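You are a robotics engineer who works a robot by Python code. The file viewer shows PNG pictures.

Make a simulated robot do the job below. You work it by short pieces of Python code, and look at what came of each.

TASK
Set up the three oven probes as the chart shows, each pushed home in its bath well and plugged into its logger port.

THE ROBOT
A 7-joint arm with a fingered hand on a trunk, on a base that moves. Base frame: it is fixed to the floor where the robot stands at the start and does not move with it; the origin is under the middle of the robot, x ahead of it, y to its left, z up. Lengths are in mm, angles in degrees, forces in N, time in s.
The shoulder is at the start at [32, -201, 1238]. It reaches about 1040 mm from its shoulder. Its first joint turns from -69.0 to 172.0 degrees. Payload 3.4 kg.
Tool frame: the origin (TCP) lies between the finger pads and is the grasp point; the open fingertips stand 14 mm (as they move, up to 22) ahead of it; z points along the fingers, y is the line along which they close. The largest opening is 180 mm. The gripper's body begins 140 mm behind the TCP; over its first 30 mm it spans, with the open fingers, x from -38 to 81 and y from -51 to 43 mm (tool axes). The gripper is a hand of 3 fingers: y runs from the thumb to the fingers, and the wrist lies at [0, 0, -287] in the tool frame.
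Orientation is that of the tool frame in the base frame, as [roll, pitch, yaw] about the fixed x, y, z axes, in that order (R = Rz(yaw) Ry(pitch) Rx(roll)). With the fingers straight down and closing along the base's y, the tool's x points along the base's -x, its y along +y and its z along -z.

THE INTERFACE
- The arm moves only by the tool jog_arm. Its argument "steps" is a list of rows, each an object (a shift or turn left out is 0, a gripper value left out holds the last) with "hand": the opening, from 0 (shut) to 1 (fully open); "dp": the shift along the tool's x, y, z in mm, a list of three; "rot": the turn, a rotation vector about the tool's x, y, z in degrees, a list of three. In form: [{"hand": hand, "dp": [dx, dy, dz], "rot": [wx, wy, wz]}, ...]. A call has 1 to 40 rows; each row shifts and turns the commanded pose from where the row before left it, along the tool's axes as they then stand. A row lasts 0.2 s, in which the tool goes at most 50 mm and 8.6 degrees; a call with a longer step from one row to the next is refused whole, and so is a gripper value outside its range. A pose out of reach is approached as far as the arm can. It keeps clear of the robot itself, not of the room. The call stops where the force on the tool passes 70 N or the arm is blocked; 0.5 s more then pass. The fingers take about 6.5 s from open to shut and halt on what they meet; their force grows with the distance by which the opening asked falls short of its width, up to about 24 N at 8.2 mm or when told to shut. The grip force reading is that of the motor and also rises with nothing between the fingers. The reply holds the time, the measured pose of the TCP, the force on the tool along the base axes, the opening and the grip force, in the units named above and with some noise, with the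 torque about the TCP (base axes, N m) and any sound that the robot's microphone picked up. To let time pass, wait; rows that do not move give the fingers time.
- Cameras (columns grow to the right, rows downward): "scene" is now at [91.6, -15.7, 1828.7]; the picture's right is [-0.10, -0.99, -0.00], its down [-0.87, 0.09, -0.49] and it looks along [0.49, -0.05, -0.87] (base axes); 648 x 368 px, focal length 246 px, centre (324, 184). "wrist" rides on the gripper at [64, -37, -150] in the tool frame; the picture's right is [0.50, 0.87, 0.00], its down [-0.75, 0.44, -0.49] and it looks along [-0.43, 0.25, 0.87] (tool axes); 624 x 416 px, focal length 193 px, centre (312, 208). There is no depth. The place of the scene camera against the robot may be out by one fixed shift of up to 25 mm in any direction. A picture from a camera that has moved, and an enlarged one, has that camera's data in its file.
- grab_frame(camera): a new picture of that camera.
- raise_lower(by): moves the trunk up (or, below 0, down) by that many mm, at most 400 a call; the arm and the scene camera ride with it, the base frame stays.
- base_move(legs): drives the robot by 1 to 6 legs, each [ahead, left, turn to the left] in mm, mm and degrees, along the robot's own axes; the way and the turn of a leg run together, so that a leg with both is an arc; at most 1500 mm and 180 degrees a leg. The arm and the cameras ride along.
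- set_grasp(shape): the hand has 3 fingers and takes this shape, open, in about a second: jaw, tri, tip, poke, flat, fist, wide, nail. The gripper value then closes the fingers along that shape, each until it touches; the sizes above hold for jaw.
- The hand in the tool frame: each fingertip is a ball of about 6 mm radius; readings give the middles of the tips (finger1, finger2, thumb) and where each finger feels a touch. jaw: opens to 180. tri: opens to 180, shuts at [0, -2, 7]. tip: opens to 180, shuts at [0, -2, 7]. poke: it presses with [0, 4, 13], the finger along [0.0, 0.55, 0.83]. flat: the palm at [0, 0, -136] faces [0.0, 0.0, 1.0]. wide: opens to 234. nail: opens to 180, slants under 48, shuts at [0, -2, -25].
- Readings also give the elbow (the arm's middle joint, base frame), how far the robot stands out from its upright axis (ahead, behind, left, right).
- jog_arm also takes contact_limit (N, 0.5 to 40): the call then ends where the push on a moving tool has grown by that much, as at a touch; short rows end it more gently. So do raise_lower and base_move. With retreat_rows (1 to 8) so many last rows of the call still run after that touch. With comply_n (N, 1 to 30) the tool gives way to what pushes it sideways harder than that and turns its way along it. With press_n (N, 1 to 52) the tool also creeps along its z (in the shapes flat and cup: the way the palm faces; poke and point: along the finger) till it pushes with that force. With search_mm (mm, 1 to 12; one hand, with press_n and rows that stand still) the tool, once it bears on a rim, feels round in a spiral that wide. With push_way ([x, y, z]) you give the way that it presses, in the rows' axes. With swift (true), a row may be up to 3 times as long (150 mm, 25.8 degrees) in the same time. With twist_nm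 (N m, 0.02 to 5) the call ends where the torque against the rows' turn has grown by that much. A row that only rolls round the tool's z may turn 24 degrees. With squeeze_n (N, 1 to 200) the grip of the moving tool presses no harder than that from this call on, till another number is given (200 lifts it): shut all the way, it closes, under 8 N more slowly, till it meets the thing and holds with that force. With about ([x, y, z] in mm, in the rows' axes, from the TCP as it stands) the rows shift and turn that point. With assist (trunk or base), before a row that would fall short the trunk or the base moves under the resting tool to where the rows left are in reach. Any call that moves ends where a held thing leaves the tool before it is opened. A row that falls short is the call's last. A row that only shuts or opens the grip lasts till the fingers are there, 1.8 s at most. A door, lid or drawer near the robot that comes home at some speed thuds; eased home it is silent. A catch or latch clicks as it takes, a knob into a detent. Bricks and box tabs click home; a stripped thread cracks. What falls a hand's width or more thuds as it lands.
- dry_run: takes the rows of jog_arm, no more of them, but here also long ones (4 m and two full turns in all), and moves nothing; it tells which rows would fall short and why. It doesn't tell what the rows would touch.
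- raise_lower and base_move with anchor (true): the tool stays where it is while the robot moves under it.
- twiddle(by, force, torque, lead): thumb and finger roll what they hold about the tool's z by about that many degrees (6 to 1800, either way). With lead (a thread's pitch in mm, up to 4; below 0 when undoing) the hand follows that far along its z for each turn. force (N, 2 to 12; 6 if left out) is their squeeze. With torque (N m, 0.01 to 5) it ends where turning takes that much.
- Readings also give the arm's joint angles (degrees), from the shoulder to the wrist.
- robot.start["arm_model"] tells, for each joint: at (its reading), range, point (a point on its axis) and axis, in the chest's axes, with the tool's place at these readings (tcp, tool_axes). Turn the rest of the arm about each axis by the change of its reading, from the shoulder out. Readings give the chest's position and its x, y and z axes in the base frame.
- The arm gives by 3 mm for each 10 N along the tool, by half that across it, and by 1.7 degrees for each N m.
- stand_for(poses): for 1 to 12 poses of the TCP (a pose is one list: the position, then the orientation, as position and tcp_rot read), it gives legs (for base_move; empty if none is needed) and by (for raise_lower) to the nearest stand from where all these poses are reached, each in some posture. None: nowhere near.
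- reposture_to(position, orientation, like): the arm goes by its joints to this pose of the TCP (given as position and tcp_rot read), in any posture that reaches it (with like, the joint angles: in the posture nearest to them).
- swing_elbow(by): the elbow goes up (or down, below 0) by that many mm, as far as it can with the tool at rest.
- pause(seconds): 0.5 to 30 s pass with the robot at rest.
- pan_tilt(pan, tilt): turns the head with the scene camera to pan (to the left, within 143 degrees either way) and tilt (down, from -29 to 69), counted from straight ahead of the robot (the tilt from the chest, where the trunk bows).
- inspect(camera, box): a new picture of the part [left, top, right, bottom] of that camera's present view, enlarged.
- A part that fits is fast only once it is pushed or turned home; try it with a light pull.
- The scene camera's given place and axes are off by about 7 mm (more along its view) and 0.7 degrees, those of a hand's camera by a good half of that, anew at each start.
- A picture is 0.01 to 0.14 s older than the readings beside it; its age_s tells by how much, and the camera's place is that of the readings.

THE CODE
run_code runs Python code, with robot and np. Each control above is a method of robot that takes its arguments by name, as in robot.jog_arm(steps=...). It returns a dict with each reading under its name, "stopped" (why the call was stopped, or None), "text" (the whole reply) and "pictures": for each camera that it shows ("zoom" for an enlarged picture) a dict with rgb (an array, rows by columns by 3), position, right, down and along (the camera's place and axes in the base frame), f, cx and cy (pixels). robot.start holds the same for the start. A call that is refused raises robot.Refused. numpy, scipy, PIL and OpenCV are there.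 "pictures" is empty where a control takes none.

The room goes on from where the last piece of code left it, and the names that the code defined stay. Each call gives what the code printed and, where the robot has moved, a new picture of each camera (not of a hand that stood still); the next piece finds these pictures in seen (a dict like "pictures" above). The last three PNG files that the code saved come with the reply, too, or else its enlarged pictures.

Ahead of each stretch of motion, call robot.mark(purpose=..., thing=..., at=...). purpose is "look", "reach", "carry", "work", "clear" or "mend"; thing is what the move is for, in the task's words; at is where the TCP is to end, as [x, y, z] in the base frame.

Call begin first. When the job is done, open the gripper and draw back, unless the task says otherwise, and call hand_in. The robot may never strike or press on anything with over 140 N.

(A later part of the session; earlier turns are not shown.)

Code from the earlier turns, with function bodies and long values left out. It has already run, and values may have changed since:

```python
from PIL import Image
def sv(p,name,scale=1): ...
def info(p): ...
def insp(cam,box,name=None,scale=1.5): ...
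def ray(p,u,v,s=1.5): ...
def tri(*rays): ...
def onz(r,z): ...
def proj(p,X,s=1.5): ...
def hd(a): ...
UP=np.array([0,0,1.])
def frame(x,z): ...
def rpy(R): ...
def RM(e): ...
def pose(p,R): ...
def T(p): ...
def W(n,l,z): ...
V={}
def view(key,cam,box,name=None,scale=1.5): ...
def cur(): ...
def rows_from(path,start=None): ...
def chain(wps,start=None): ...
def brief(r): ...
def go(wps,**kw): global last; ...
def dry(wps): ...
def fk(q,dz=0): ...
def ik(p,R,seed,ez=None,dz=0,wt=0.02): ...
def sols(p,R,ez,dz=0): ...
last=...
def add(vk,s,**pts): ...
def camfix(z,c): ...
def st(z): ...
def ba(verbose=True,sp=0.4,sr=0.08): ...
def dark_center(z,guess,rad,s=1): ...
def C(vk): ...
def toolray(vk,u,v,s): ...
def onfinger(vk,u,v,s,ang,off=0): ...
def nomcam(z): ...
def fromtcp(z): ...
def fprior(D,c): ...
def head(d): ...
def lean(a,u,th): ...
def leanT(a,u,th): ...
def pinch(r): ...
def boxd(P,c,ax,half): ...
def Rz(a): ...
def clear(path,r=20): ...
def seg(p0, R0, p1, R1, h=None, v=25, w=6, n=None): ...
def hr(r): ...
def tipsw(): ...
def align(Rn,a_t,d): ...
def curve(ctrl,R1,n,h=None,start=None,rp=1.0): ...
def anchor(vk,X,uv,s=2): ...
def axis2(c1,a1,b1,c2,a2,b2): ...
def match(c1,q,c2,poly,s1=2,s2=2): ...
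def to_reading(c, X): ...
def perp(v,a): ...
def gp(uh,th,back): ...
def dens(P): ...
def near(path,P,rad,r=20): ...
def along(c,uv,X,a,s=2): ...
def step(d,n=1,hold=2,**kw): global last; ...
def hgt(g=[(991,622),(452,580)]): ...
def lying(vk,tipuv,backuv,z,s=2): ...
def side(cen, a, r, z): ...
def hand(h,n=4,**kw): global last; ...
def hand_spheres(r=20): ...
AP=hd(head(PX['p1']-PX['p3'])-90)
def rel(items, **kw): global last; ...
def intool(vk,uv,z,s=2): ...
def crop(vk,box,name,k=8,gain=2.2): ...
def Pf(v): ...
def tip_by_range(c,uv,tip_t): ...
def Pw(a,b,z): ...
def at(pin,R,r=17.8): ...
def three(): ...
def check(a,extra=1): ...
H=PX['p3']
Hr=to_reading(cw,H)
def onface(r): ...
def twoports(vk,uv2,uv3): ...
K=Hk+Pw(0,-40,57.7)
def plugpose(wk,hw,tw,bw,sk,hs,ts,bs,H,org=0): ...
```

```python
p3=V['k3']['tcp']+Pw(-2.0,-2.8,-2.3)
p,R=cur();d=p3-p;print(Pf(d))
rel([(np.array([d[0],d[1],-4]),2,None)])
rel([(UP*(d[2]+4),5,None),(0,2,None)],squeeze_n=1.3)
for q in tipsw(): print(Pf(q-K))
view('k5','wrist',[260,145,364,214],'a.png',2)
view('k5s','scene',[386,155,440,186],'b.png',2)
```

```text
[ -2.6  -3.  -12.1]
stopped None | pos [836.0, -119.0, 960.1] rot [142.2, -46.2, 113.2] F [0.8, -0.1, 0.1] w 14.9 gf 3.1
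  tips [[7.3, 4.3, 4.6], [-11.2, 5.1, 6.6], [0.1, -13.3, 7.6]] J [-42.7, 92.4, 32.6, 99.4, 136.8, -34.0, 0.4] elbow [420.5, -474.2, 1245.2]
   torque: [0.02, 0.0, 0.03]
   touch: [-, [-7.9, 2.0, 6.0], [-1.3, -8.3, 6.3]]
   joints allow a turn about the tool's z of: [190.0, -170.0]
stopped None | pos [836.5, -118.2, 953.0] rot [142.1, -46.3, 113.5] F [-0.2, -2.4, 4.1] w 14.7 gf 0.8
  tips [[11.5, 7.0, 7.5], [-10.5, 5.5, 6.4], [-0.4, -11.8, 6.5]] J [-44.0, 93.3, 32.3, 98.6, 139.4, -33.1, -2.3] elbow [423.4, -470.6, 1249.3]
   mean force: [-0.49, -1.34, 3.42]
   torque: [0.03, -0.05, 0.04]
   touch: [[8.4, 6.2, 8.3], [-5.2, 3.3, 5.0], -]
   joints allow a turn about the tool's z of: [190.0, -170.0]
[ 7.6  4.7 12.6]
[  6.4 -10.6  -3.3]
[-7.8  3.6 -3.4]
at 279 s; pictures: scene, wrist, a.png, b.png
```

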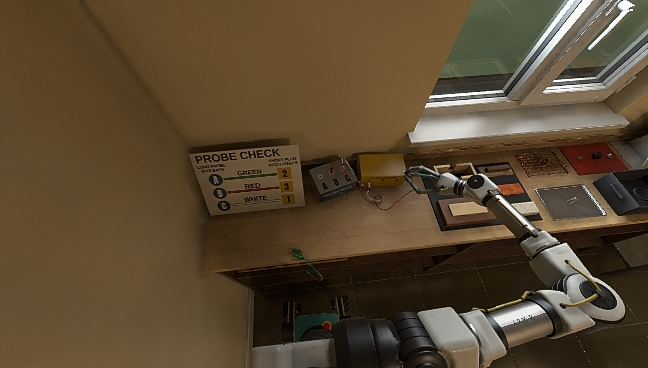

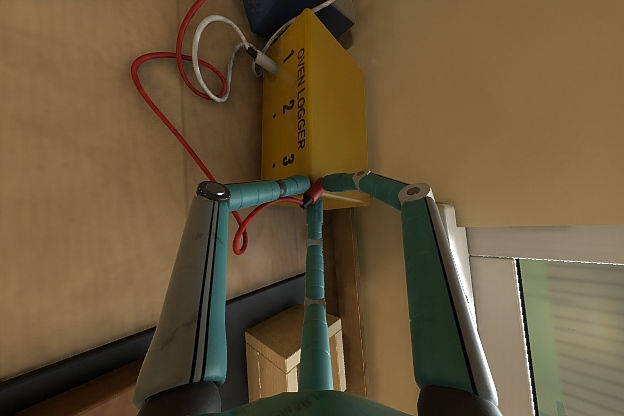

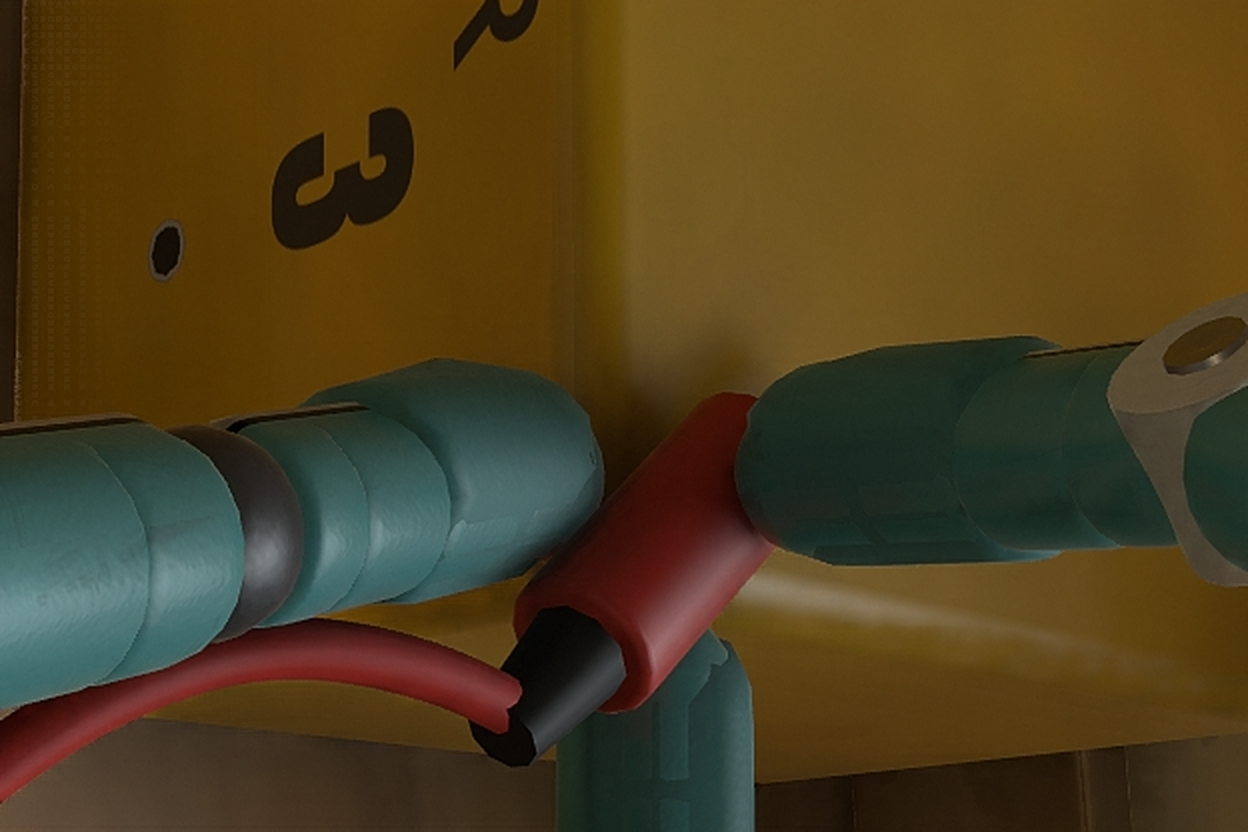

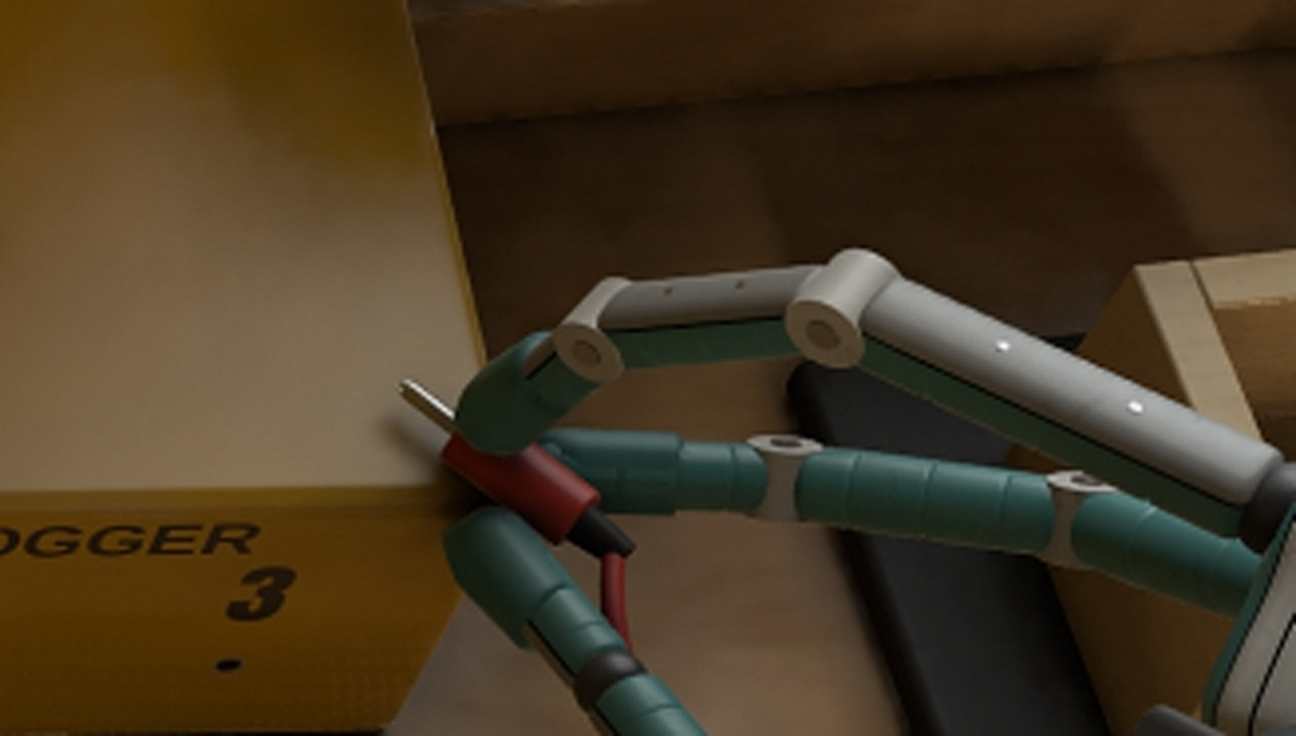

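```python
rel([(UP*2.0,2,4),(0,2,None),(UP*5,3,None),(UP*4,2,None),(0,1,None)],squeeze_n=3.5)
for q in tipsw(): print(Pf(q-K))
view('k6','wrist',[260,145,364,214],'a.png',2)
view('k6s','scene',[386,155,440,186],'b.png',2)
```

```text
stopped None | pos [835.2, -118.8, 963.1] rot [142.4, -46.3, 113.2] F [0.4, 0.4, -0.6] w 13.8 gf 3.1
  tips [[11.1, 5.8, 7.2], [-10.6, 5.0, 5.7], [0.7, -10.5, 5.7]] J [-42.1, 92.1, 32.5, 99.6, 136.0, -34.4, 1.1] elbow [415.4, -470.9, 1244.9]
   torque: [0.01, 0.02, 0.02]
   touch: [[7.0, 4.0, 9.5], [-4.8, 1.8, 4.7], [-2.0, -6.8, 4.4]]
   joints allow a turn about the tool's z of: [190.0, -170.0]
[ 5.1  4.6 22. ]
[  4.1 -10.9   6.8]
[-8.7  3.3  8.5]
at 286 s; pictures: scene, wrist, a.png, b.png
```

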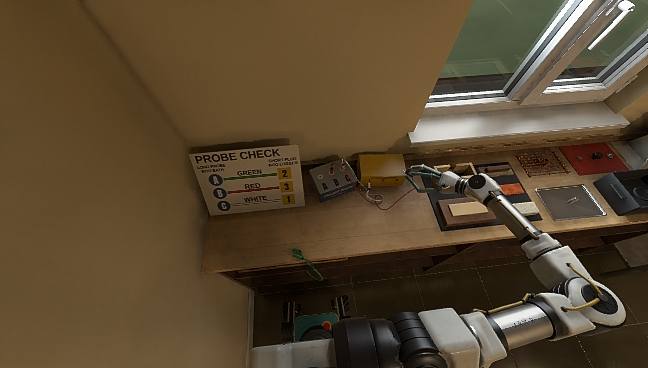

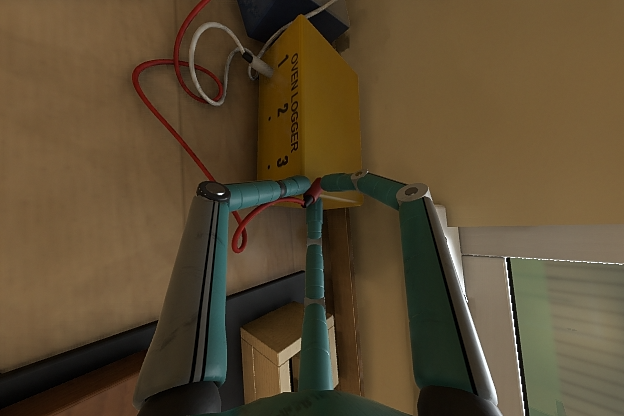

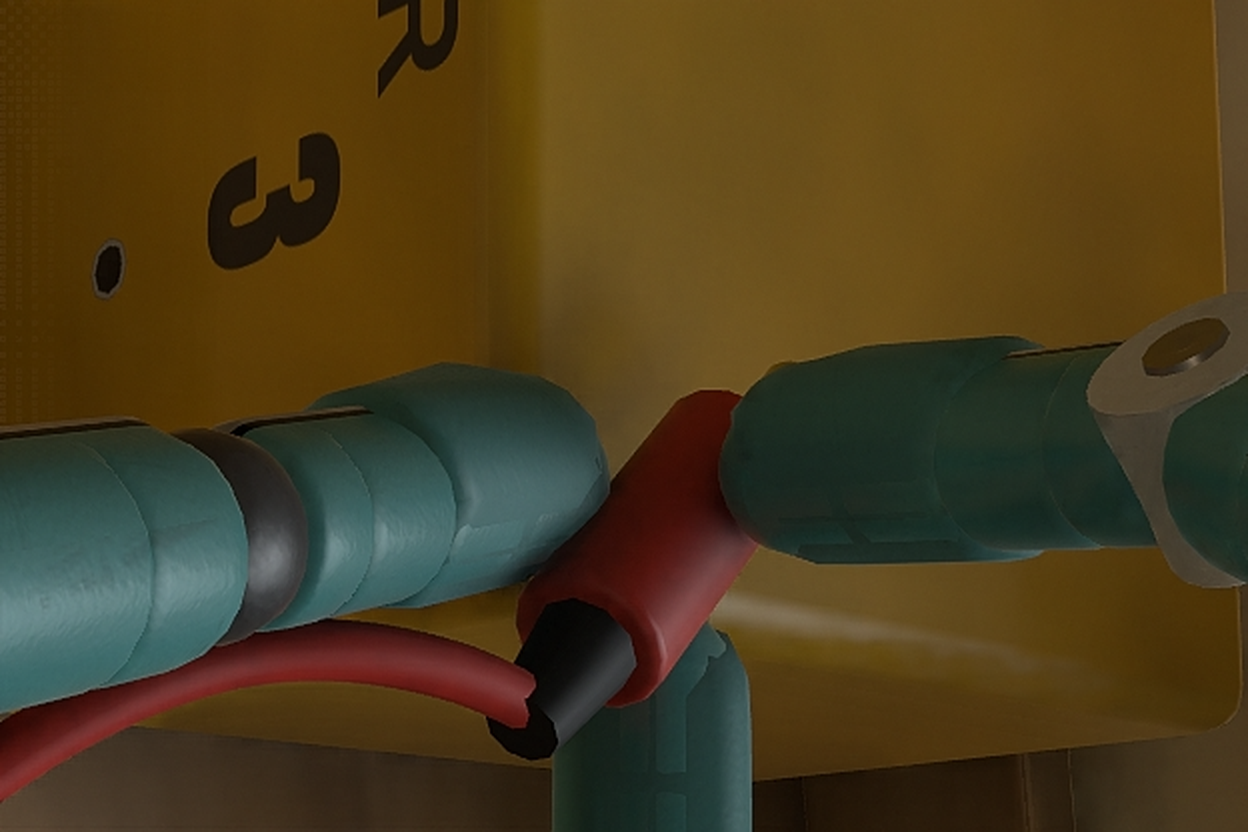

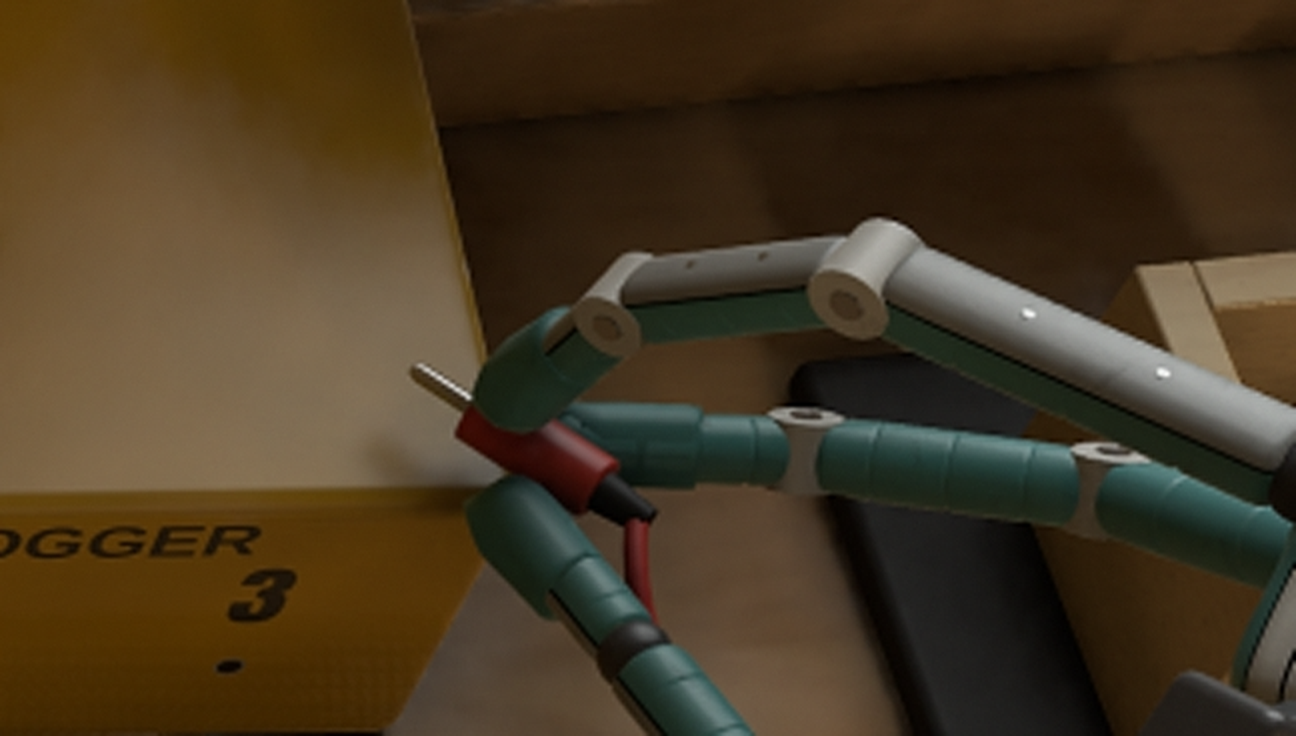

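```python
tip_t,bk_t,Hk=plugpose('k6',(108,268),(790,368),(586,643),'k6s',(229,667),(413,369),(599,489),H,Pw(0,-40,57.7))
a_t=(tip_t-bk_t)/np.linalg.norm(tip_t-bk_t);p,R=cur()
Ry=Rz(21.3-head(R@a_t))@R;R1=align(Ry,a_t,AP);p1=Hr-AP*8-R1@tip_t
print(rpy(R1),np.degrees(np.arccos(-R1[2,2])))
wps=curve([p+Pw(-45,5,10),p1+Pw(-20,0,25),p1],R1,14)
print(clear(chain(wps),r=12));dry(wps+[dict(p=p1+AP*30,R=R1)])
for w in wps: print(Pf(w['p']+w['R']@tip_t-K),end=' ')
```

```text
tip [22.4 20.5  9. ] [0.4, 0.4] back [-5.8 -6.2 12.9] [0.3, 0.3] len 39.1 head 64.8 pitch -5.8
in tool [10.6  7.  31.6] [-4.5 -3.  -3. ] at z=6.5 [-0.3 -0.2  6.5]
Hk [0.7 0.4 0.7] [array([ 6.9,  6.7, 22.2]), array([ 5.9, -8.8,  7. ]), array([-6.9,  5.4,  8.6])]
[135.86070816193902, -49.860811274198475, 74.63522356893529] 62.44305509552482
{'table': (17.2, 13, 30), 'bath': (148.2, 13, 36), 'logger': (6.2, 0, 15), 'wall': (123.5, 0, 0), 'chart': (311.9, 13, 49)}
every row is in reach
fingertips at the last pose, as now bent (base frame): [[825.0, -77.0, 900.0], [820.0, -90.0, 884.0], [812.0, -72.0, 884.0]]
[15.7 18.2  9.7] [ 9.8 18.6  9.9] [ 3.5 19.8  8.7] [-2.6 21.5  5.8] [-8.1 24.   1.1] [-12.6  27.1  -5.4] [-15.8  30.2 -13.1] [-17.7  33.2 -21.6] [-18.1  35.8 -30.3] [-17.3  37.5 -38.4] [-15.4  38.4 -45.6] [-12.9  38.5 -51.6] [-10.2  37.9 -56. ] [ -7.8  37.  -59.1]
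at 288 s; pictures: scene, wrist
```

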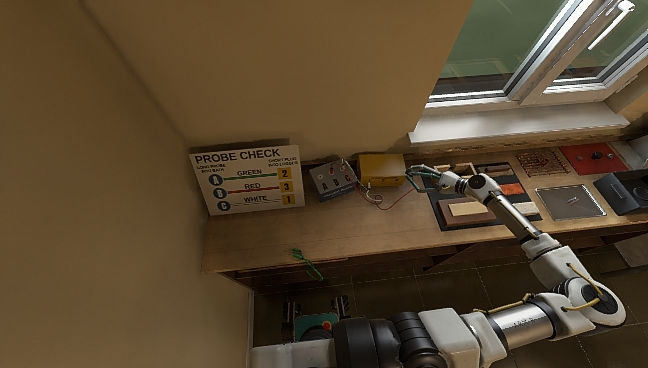

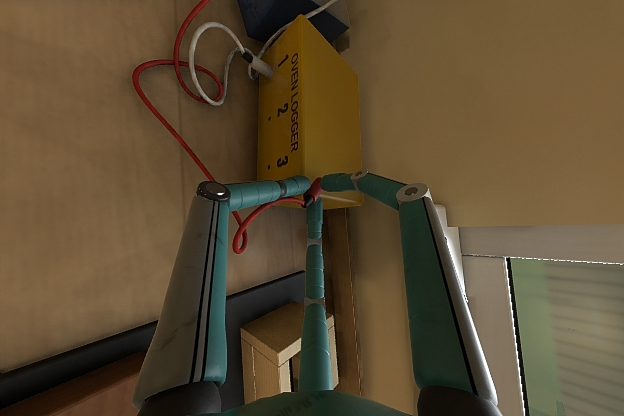

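```python
p1=p1+Pw(-0.5,0.7,0.7)
robot.mark(purpose='carry',thing='red plug to logger port 3',at=p1.tolist())
wps=curve([p+Pw(-55,5,18),p1+Pw(-22,0,25),p1],R1,15)
go(wps)
view('t2','wrist',[270,145,374,214],'a.png',2)
view('t2s','scene',[375,170,429,201],'b.png',2)
```

```text
15 rows
stopped None | pos [783.9, -91.1, 893.1] rot [135.6, -50.0, 74.8] F [-0.1, -0.3, 0.5] w 13.7 gf 3.3
  tips [[11.1, 5.8, 7.2], [-10.6, 5.0, 5.7], [0.7, -10.5, 5.7]] J [-17.6, 40.6, 0.6, 127.3, 4.8, -45.0, 97.3] elbow [261.4, -399.8, 956.4]
   torque: [-0.02, -0.01, 0.0]
   touch: [[6.9, 3.8, 9.0], [-5.6, 1.5, 4.8], [-1.3, -7.9, 4.6]]
   joints allow a turn about the tool's z of: [160.0, -340.0]
at 292 s; pictures: scene, wrist, a.png, b.png
```

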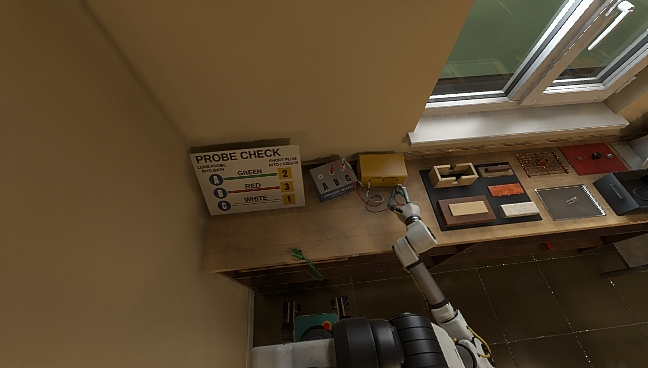

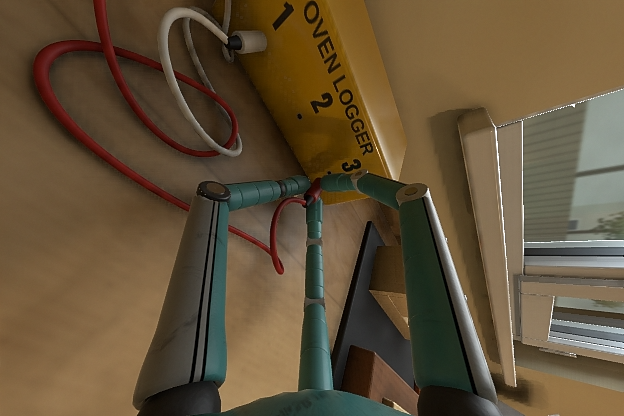

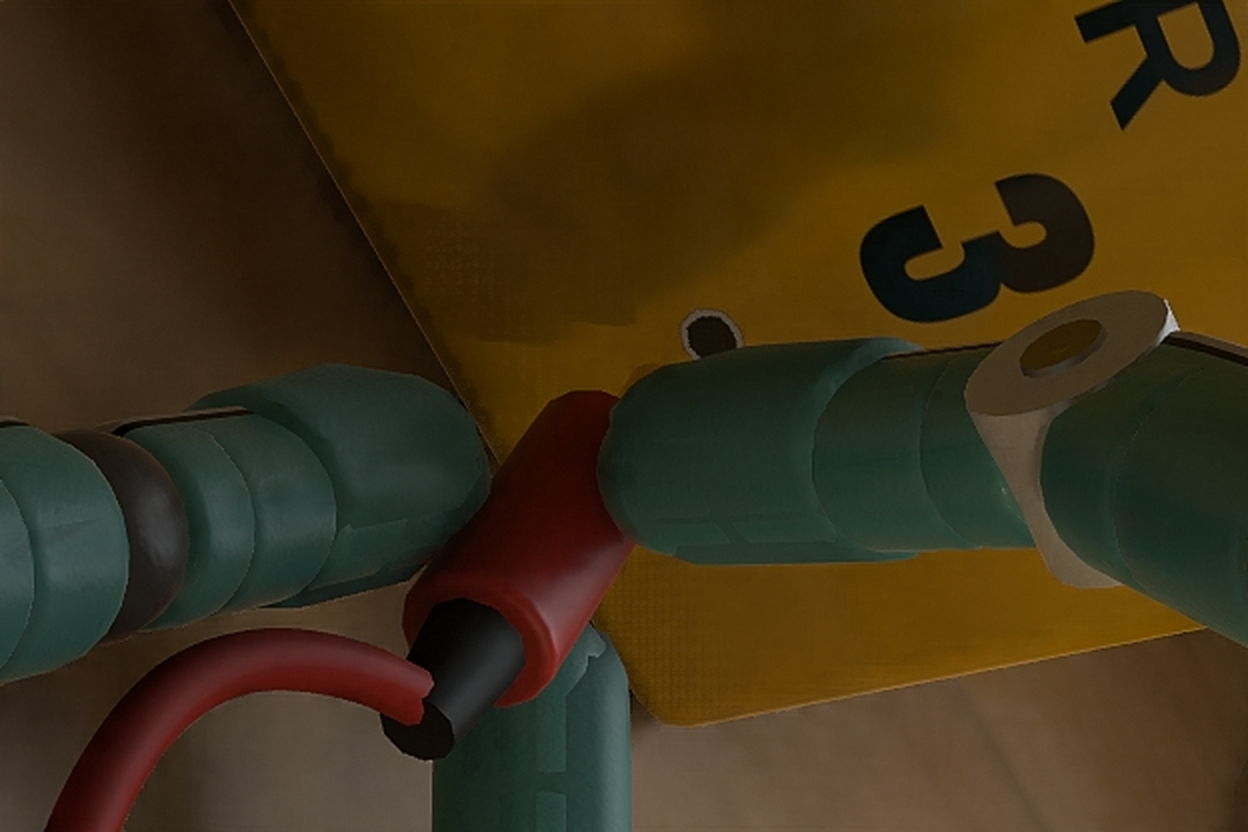

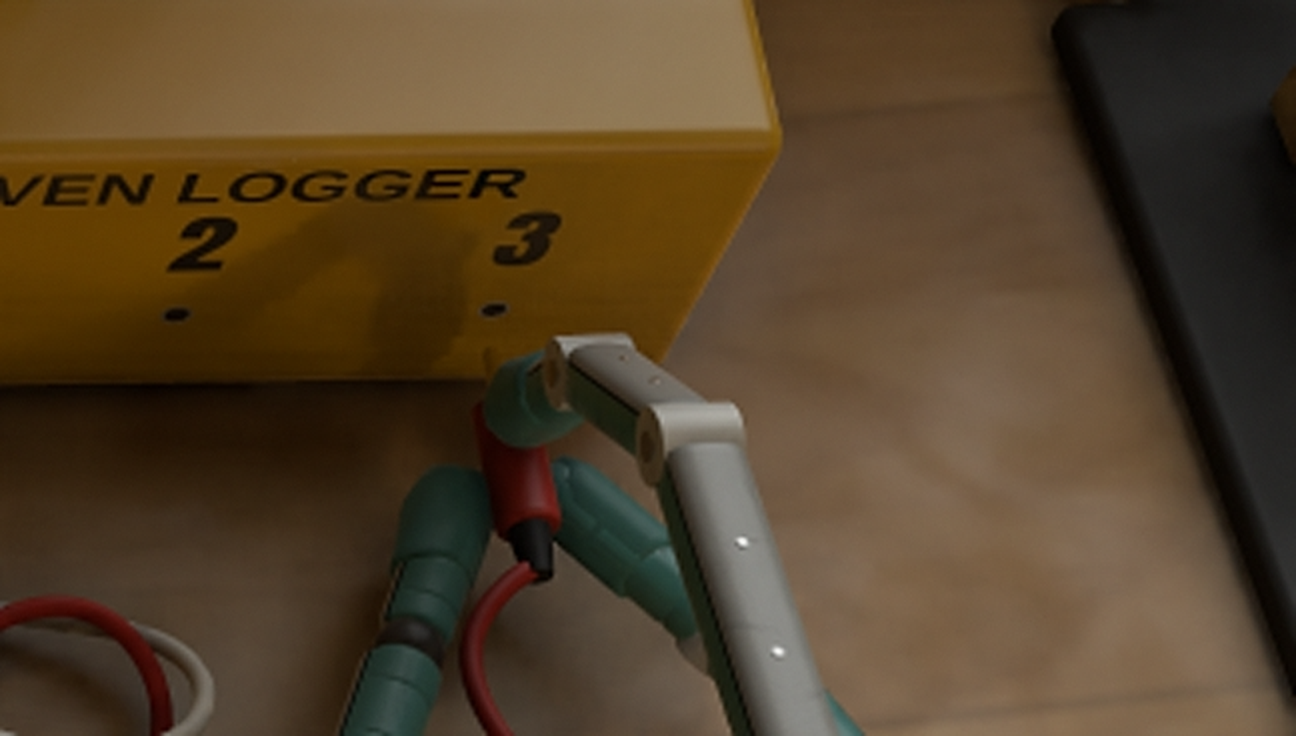

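```python
crop('t2',[540,280,780,440],'a.png',5,2.5);crop('t2s',[440,280,600,560],'b.png',4,2.2)
tip_t,bk_t,Hk=plugpose('t2',(712,337),(662,371),(473,642),'t2s',(494,310),(490,351),(529,524),H)
```

```text
tip [-8.7  2.  -0.2] [0.2, 0.2] back [-45.    0.6  -1. ] [0.2, 0.2] len 36.3 head 23.5 pitch 1.3
in tool [10.4  5.9 30.8] [-4.9 -2.6 -1. ] at z=6.5 [-1.3 -0.6  6.5]
Hk [2.7 1.1 0.7] [array([-29.4,   1.9,  11.1]), array([-39.2,  -8.6,  -5.1]), array([-38.9,  10.5,  -3.5])]
at 292 s; pictures: a.png, b.png
```

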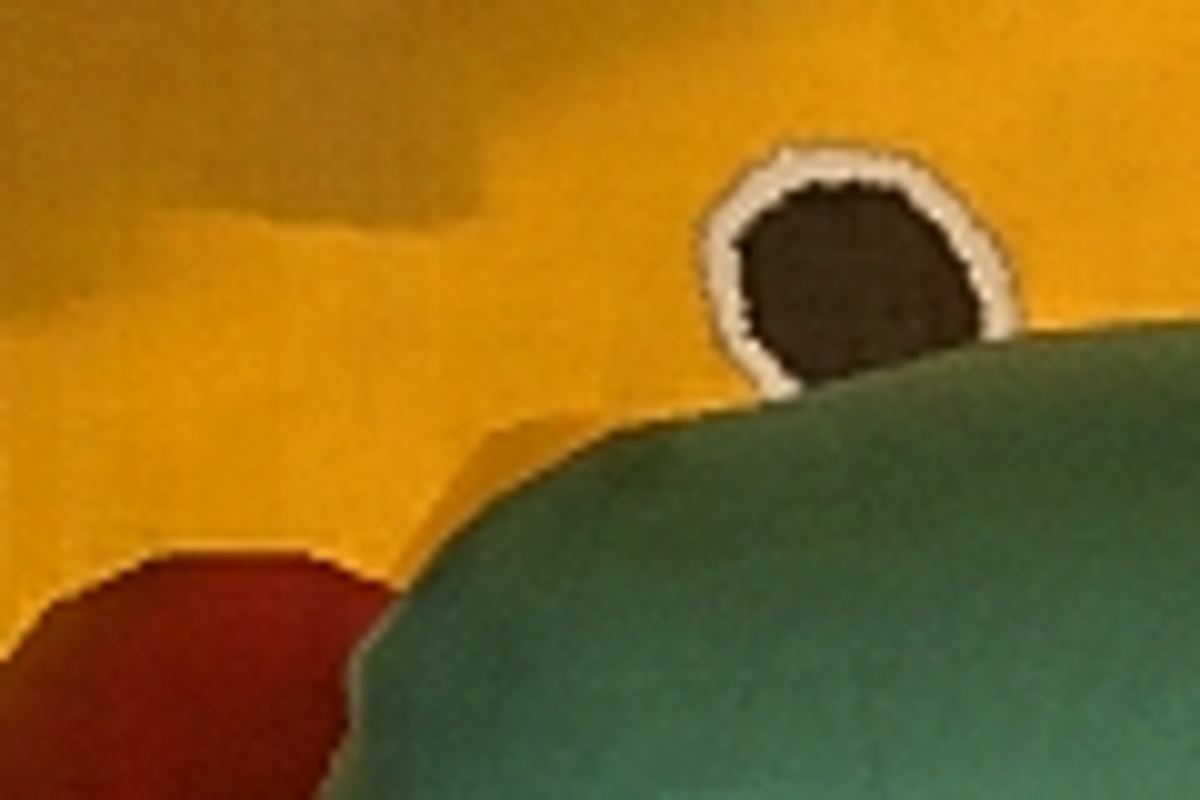

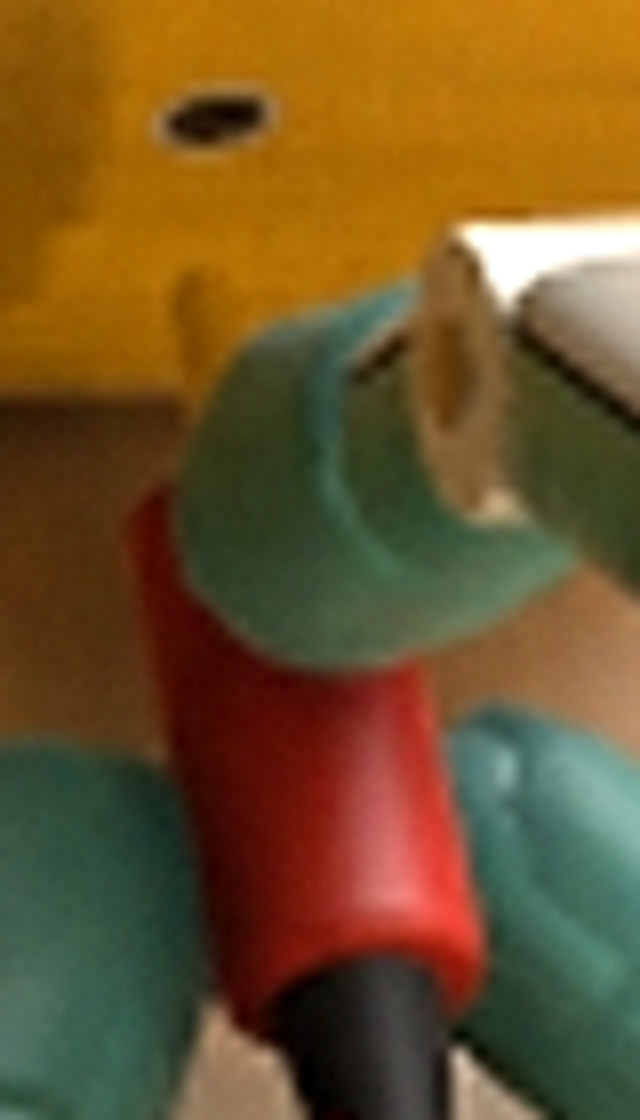

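```python
_=plugpose('t2',(712,337),(657,372),(473,642),'t2s',(494,310),(490,348),(529,526),H)
step(Pw(7.0,-1.9,0.7),n=3,hold=1,contact_limit=3)
view('t3','wrist',[270,145,374,214],'c.png',2)
view('t3s','scene',[375,170,429,201],'d.png',2)
crop('t3',[540,280,780,440],'a.png',5,2.5);crop('t3s',[440,280,600,560],'b.png',4,2.2)
Image.open('c.png').save('e.png')
```

```text
tip [-7.2  1.4 -1.7] [0.1, 0.1] back [-45.8   1.   -0.4] [0.1, 0.1] len 38.5 head 22.0 pitch -2.0
in tool [ 9.5  6.1 32.8] [-4.5 -2.8 -2. ] at z=6.5 [-1.1 -0.6  6.5]
Hk [2.7 1.1 0.7] [array([-29.4,   1.9,  11.1]), array([-39.2,  -8.6,  -5.1]), array([-38.9,  10.5,  -3.5])]
[ 668.7 -434.1  894.2] F [-0.6, -0.1, -0.3] gf 3.4 w 13.7 None None
at 293 s; pictures: scene, wrist, a.png, b.png, e.png
```

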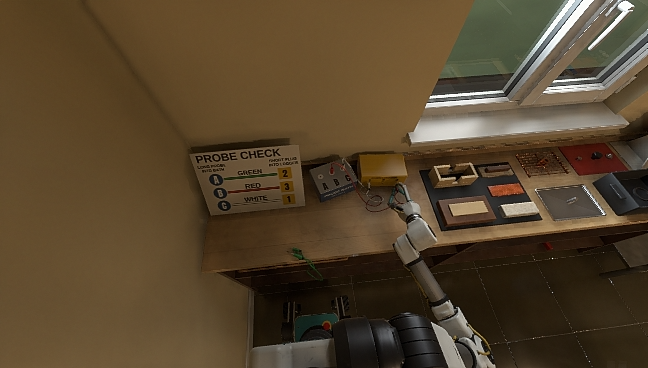

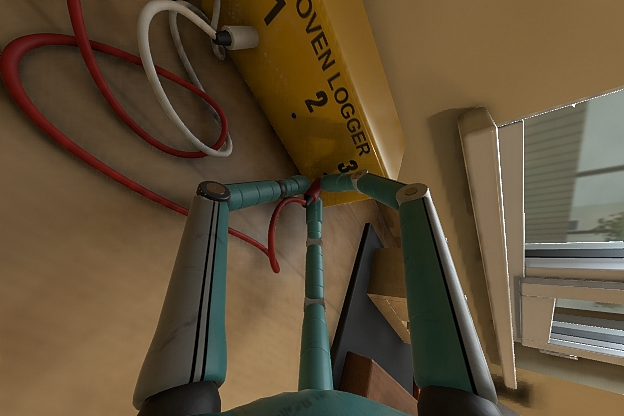

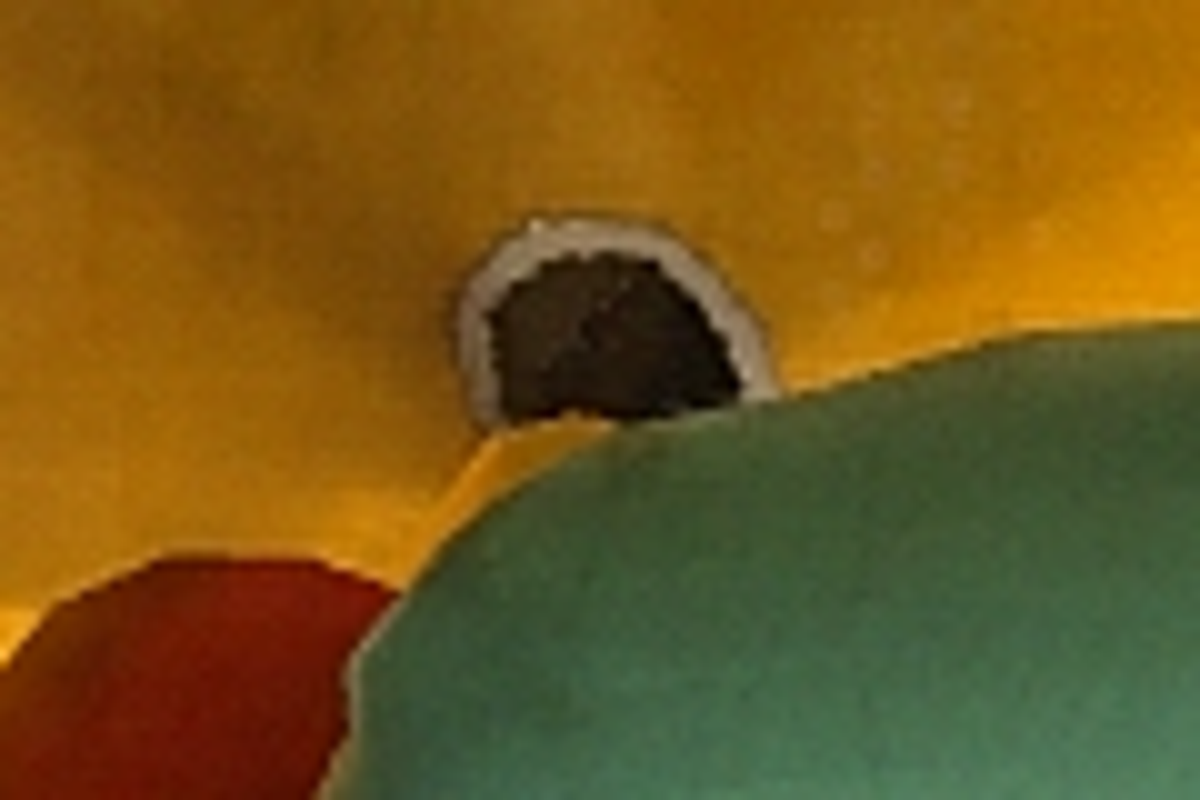

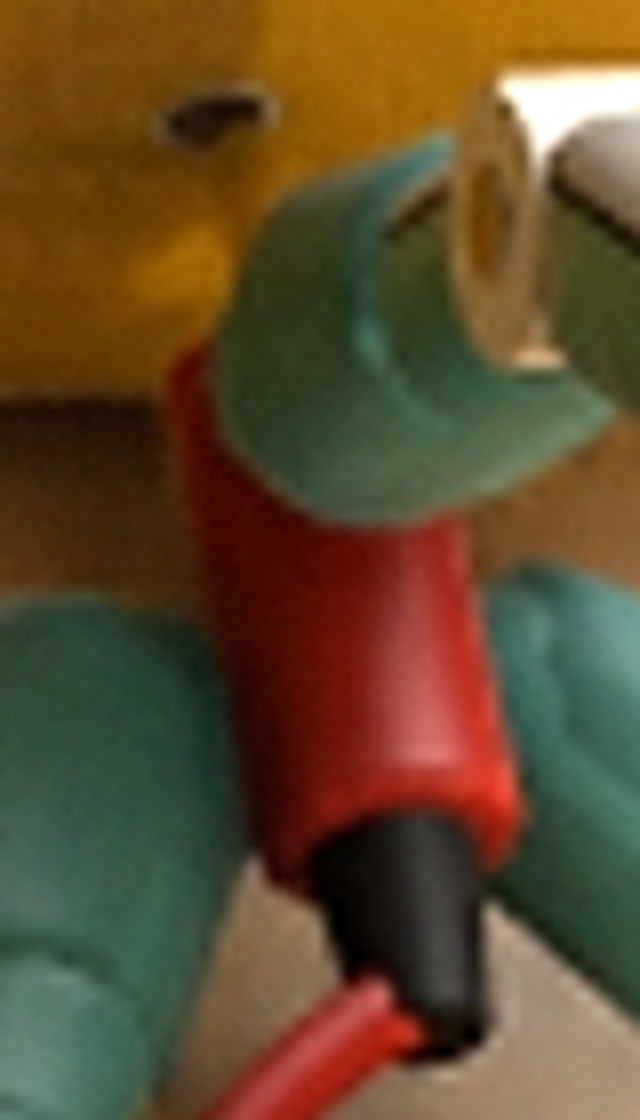

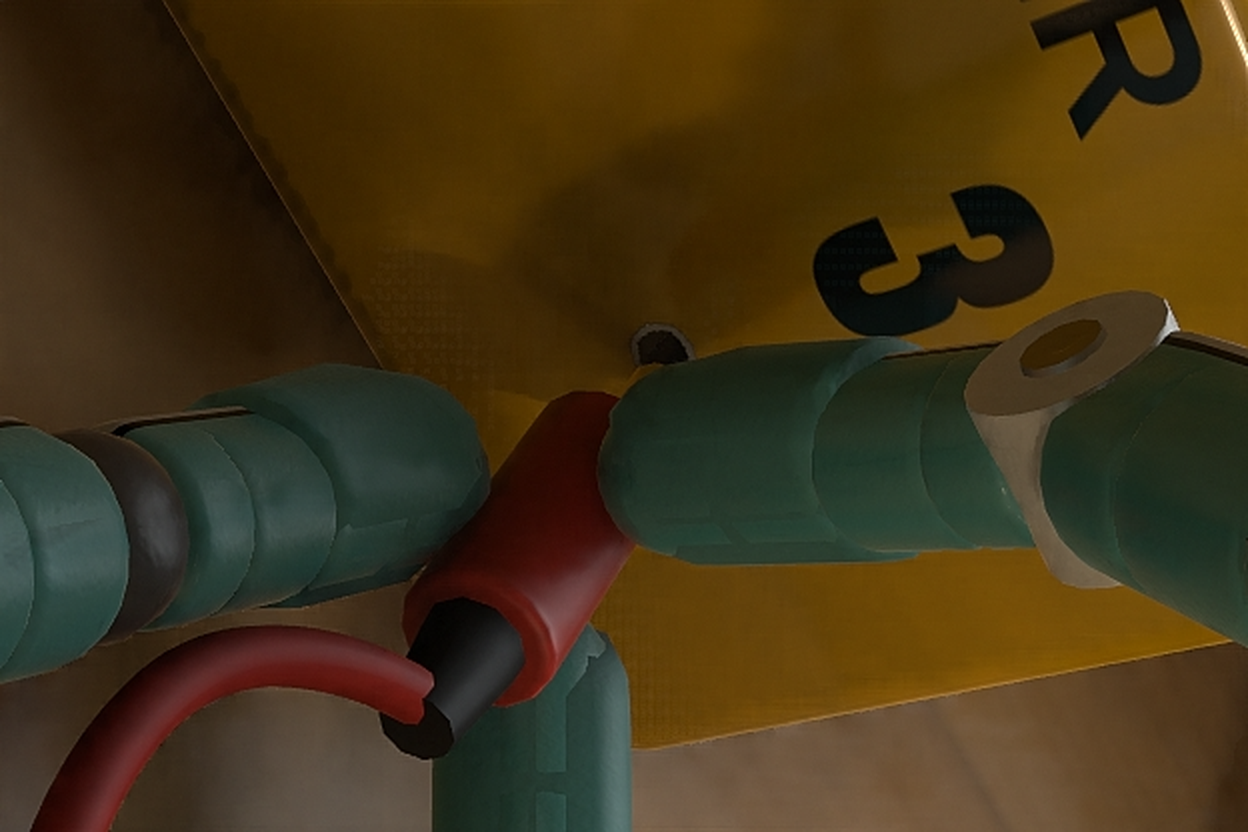

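```python
cw=anchor('t3',H,(664,354.4));cs=anchor('t3s',H,(494,310))
tp,e=tri(ray(cw,654,376,2),ray(cs,499.5,314,2));o=Pf(tp-H);print(o,e)
robot.mark(purpose='work',thing='red plug into logger port 3',at=(cur()[0]+AP*18).tolist())
p0=cur()[0]
rel([(Pw(0.3,np.clip(-o[1],0.6,1.5),np.clip(-o[2],0.5,1.4)),1,None),(AP*6,5,None),(0,2,None)],contact_limit=4)
print(Pf(cur()[0]-p0))
view('t4','wrist',[270,145,374,214],'c.png',2)
view('t4s','scene',[375,170,429,201],'d.png',2)
```

```text
[ 0.3 -1.7 -2.1] [0.0, 0.0]
stopped None | pos [795.9, -87.2, 894.3] rot [135.7, -49.9, 74.9] F [-1.0, -1.1, 0.4] w 14.5 gf 3.8
  tips [[10.3, 5.9, 5.8], [-10.6, 5.0, 5.7], [0.7, -10.5, 5.7]] J [-15.0, 41.0, -0.6, 125.7, 5.7, -45.5, 97.1] elbow [272.4, -394.2, 955.1]
   mean force: [-2.33, -1.04, 0.49]
   torque: [-0.01, 0.0, 0.04]
   touch: [[5.5, 3.8, 7.2], [-6.4, 2.6, 4.5], [-1.2, -7.1, 5.2]]
   joints allow a turn about the tool's z of: [160.0, -340.0]
[5.2 2.6 0.1]
at 295 s; pictures: scene, wrist, c.png, d.png
```

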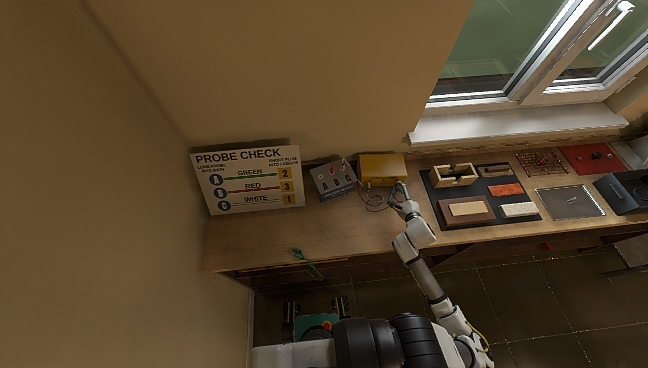

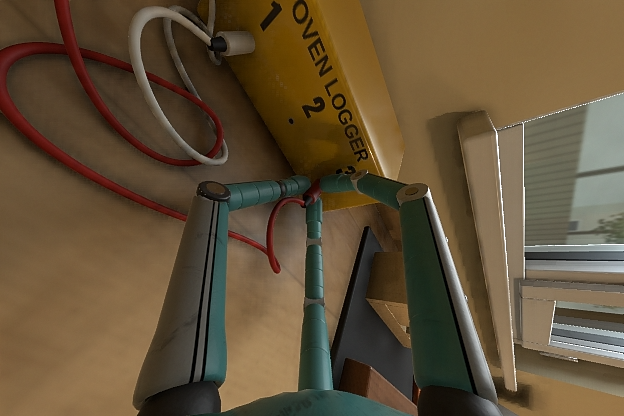

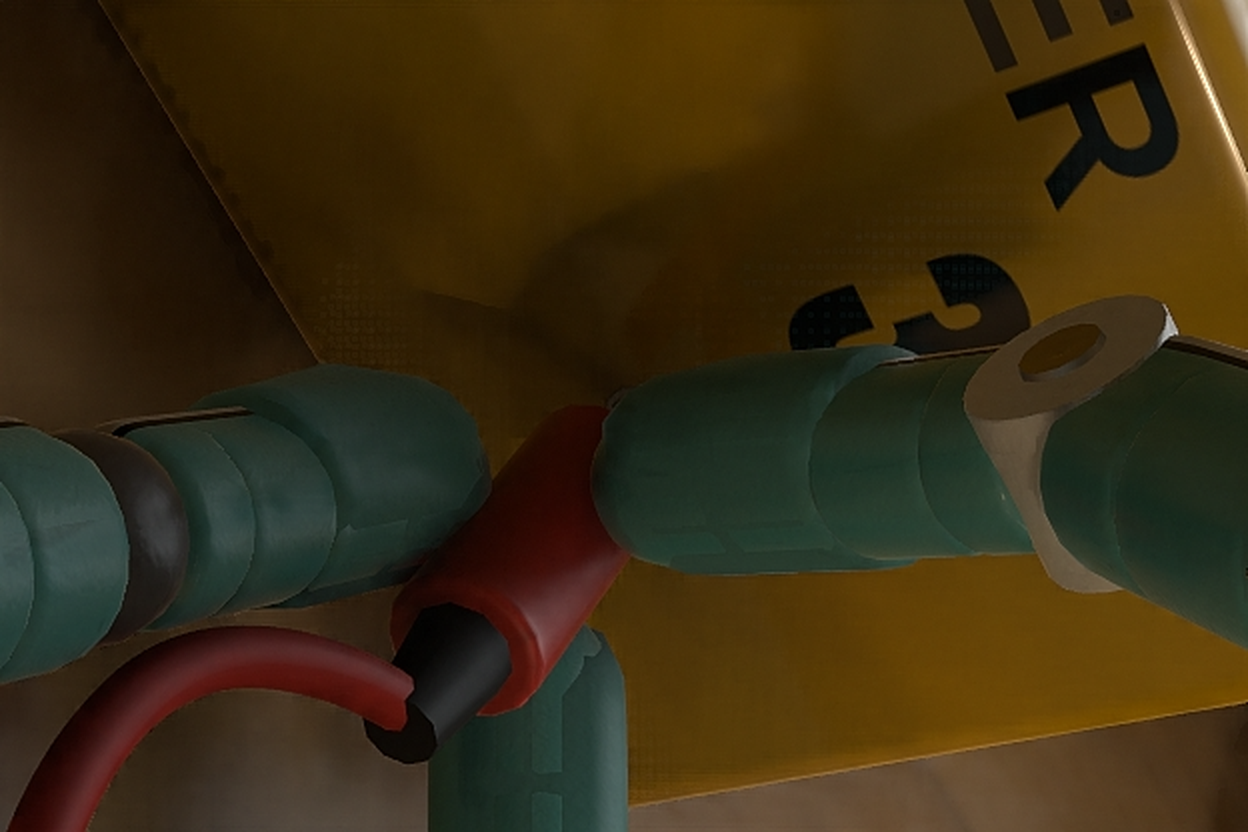

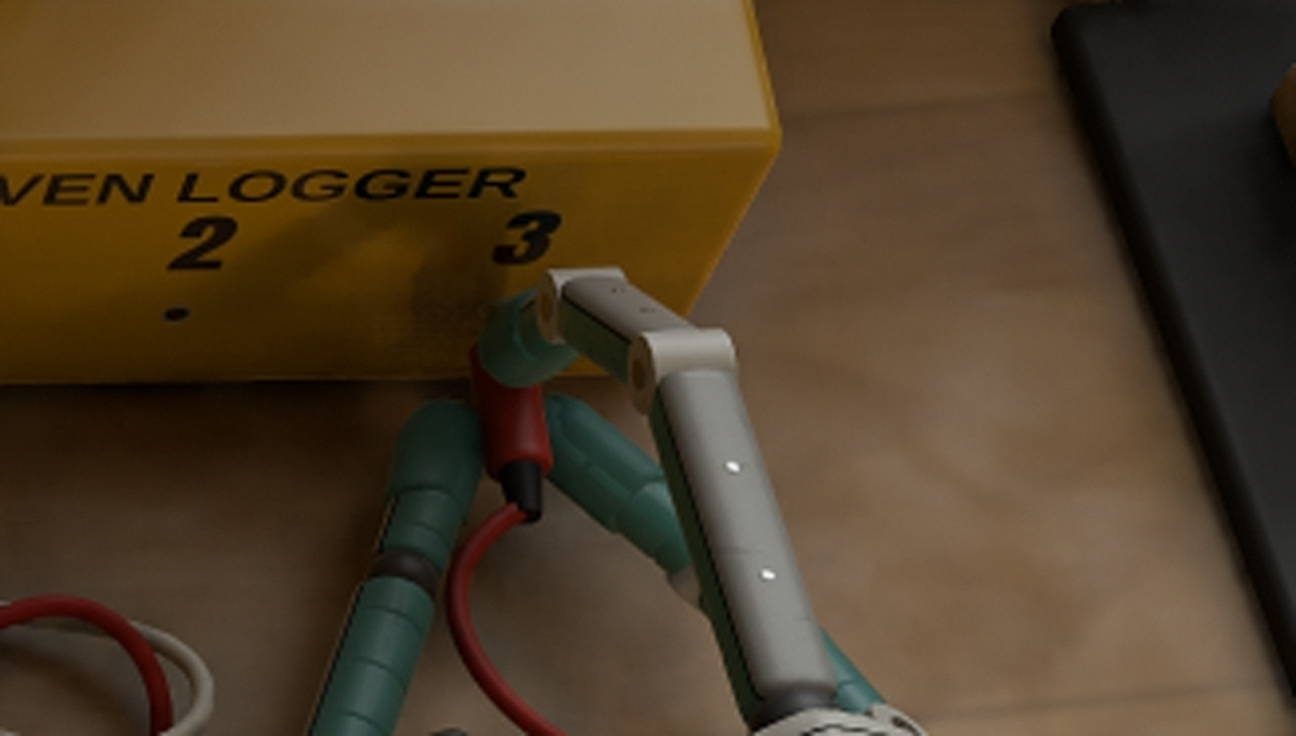

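```python
rel([(Pw(0,-0.6,0.6),1,2),(0,3,None)],squeeze_n=8.5)
for i in range(9):
    F=-step(AP*2.5,n=2,hold=1)@AP
    if last.get('heard') or F>15 or last['stopped']: break
brief(last);print(Pf(cur()[0]-p0))
view('t5','wrist',[270,145,374,214],'c.png',2)
view('t5s','scene',[375,170,429,201],'d.png',2)
```

```text
stopped None | pos [797.2, -89.2, 895.1] rot [135.7, -49.9, 74.9] F [-3.0, -0.9, 0.7] w 12.8 gf 8.8
  tips [[8.9, 4.6, 4.9], [-9.0, 4.2, 6.3], [0.7, -10.5, 5.7]] J [-14.9, 41.2, -0.5, 125.6, 6.0, -45.4, 97.0] elbow [272.6, -396.8, 956.4]
   mean force: [-3.53, -0.83, 0.48]
   torque: [0.0, 0.0, -0.02]
   touch: [[5.7, 3.0, 7.8], [-4.9, 2.2, 5.6], [-0.4, -7.3, 5.5]]
   joints allow a turn about the tool's z of: [160.0, -340.0]
[ 675.6 -434.   895.6] F [-5.6, -1.8, 0.5] gf 7.9 w 12.9 None None
[ 678.8 -434.4  894.4] F [-4.8, -2.7, -0.6] gf 8.3 w 14.1 None None
[ 679.3 -433.8  894.7] F [-7.9, -3.3, 0.1] gf 7.9 w 14.3 None None
[ 680.6 -434.   895. ] F [-9.7, -3.6, 0.7] gf 8.2 w 14.3 None None
[ 681.6 -434.5  894.9] F [-11.4, -4.6, 1.4] gf 8.1 w 13.8 None None
[ 686.1 -435.7  894.5] F [-11.0, -4.1, 0.5] gf 8.4 w 13.8 snap None
stopped None | pos [808.3, -85.2, 894.5] rot [135.9, -50.0, 74.5] F [-11.0, -4.1, 0.5] w 13.8 gf 8.4
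  tips [[8.9, 3.5, 6.5], [-8.9, 4.2, 6.3], [0.7, -10.5, 5.7]] J [-12.6, 42.1, -2.1, 123.9, 6.4, -45.5, 97.8] elbow [289.1, -395.4, 957.6]
   torque: [0.01, -0.02, 0.0]
   touch: [[6.1, 2.6, 7.4], [-5.3, 2.2, 4.5], [-0.9, -7.4, 4.9]]
   joints allow a turn about the tool's z of: [160.0, -340.0]
   heard: snap
[17.5 -0.1  0.3]
at 301 s; pictures: scene, wrist, c.png, d.png
```

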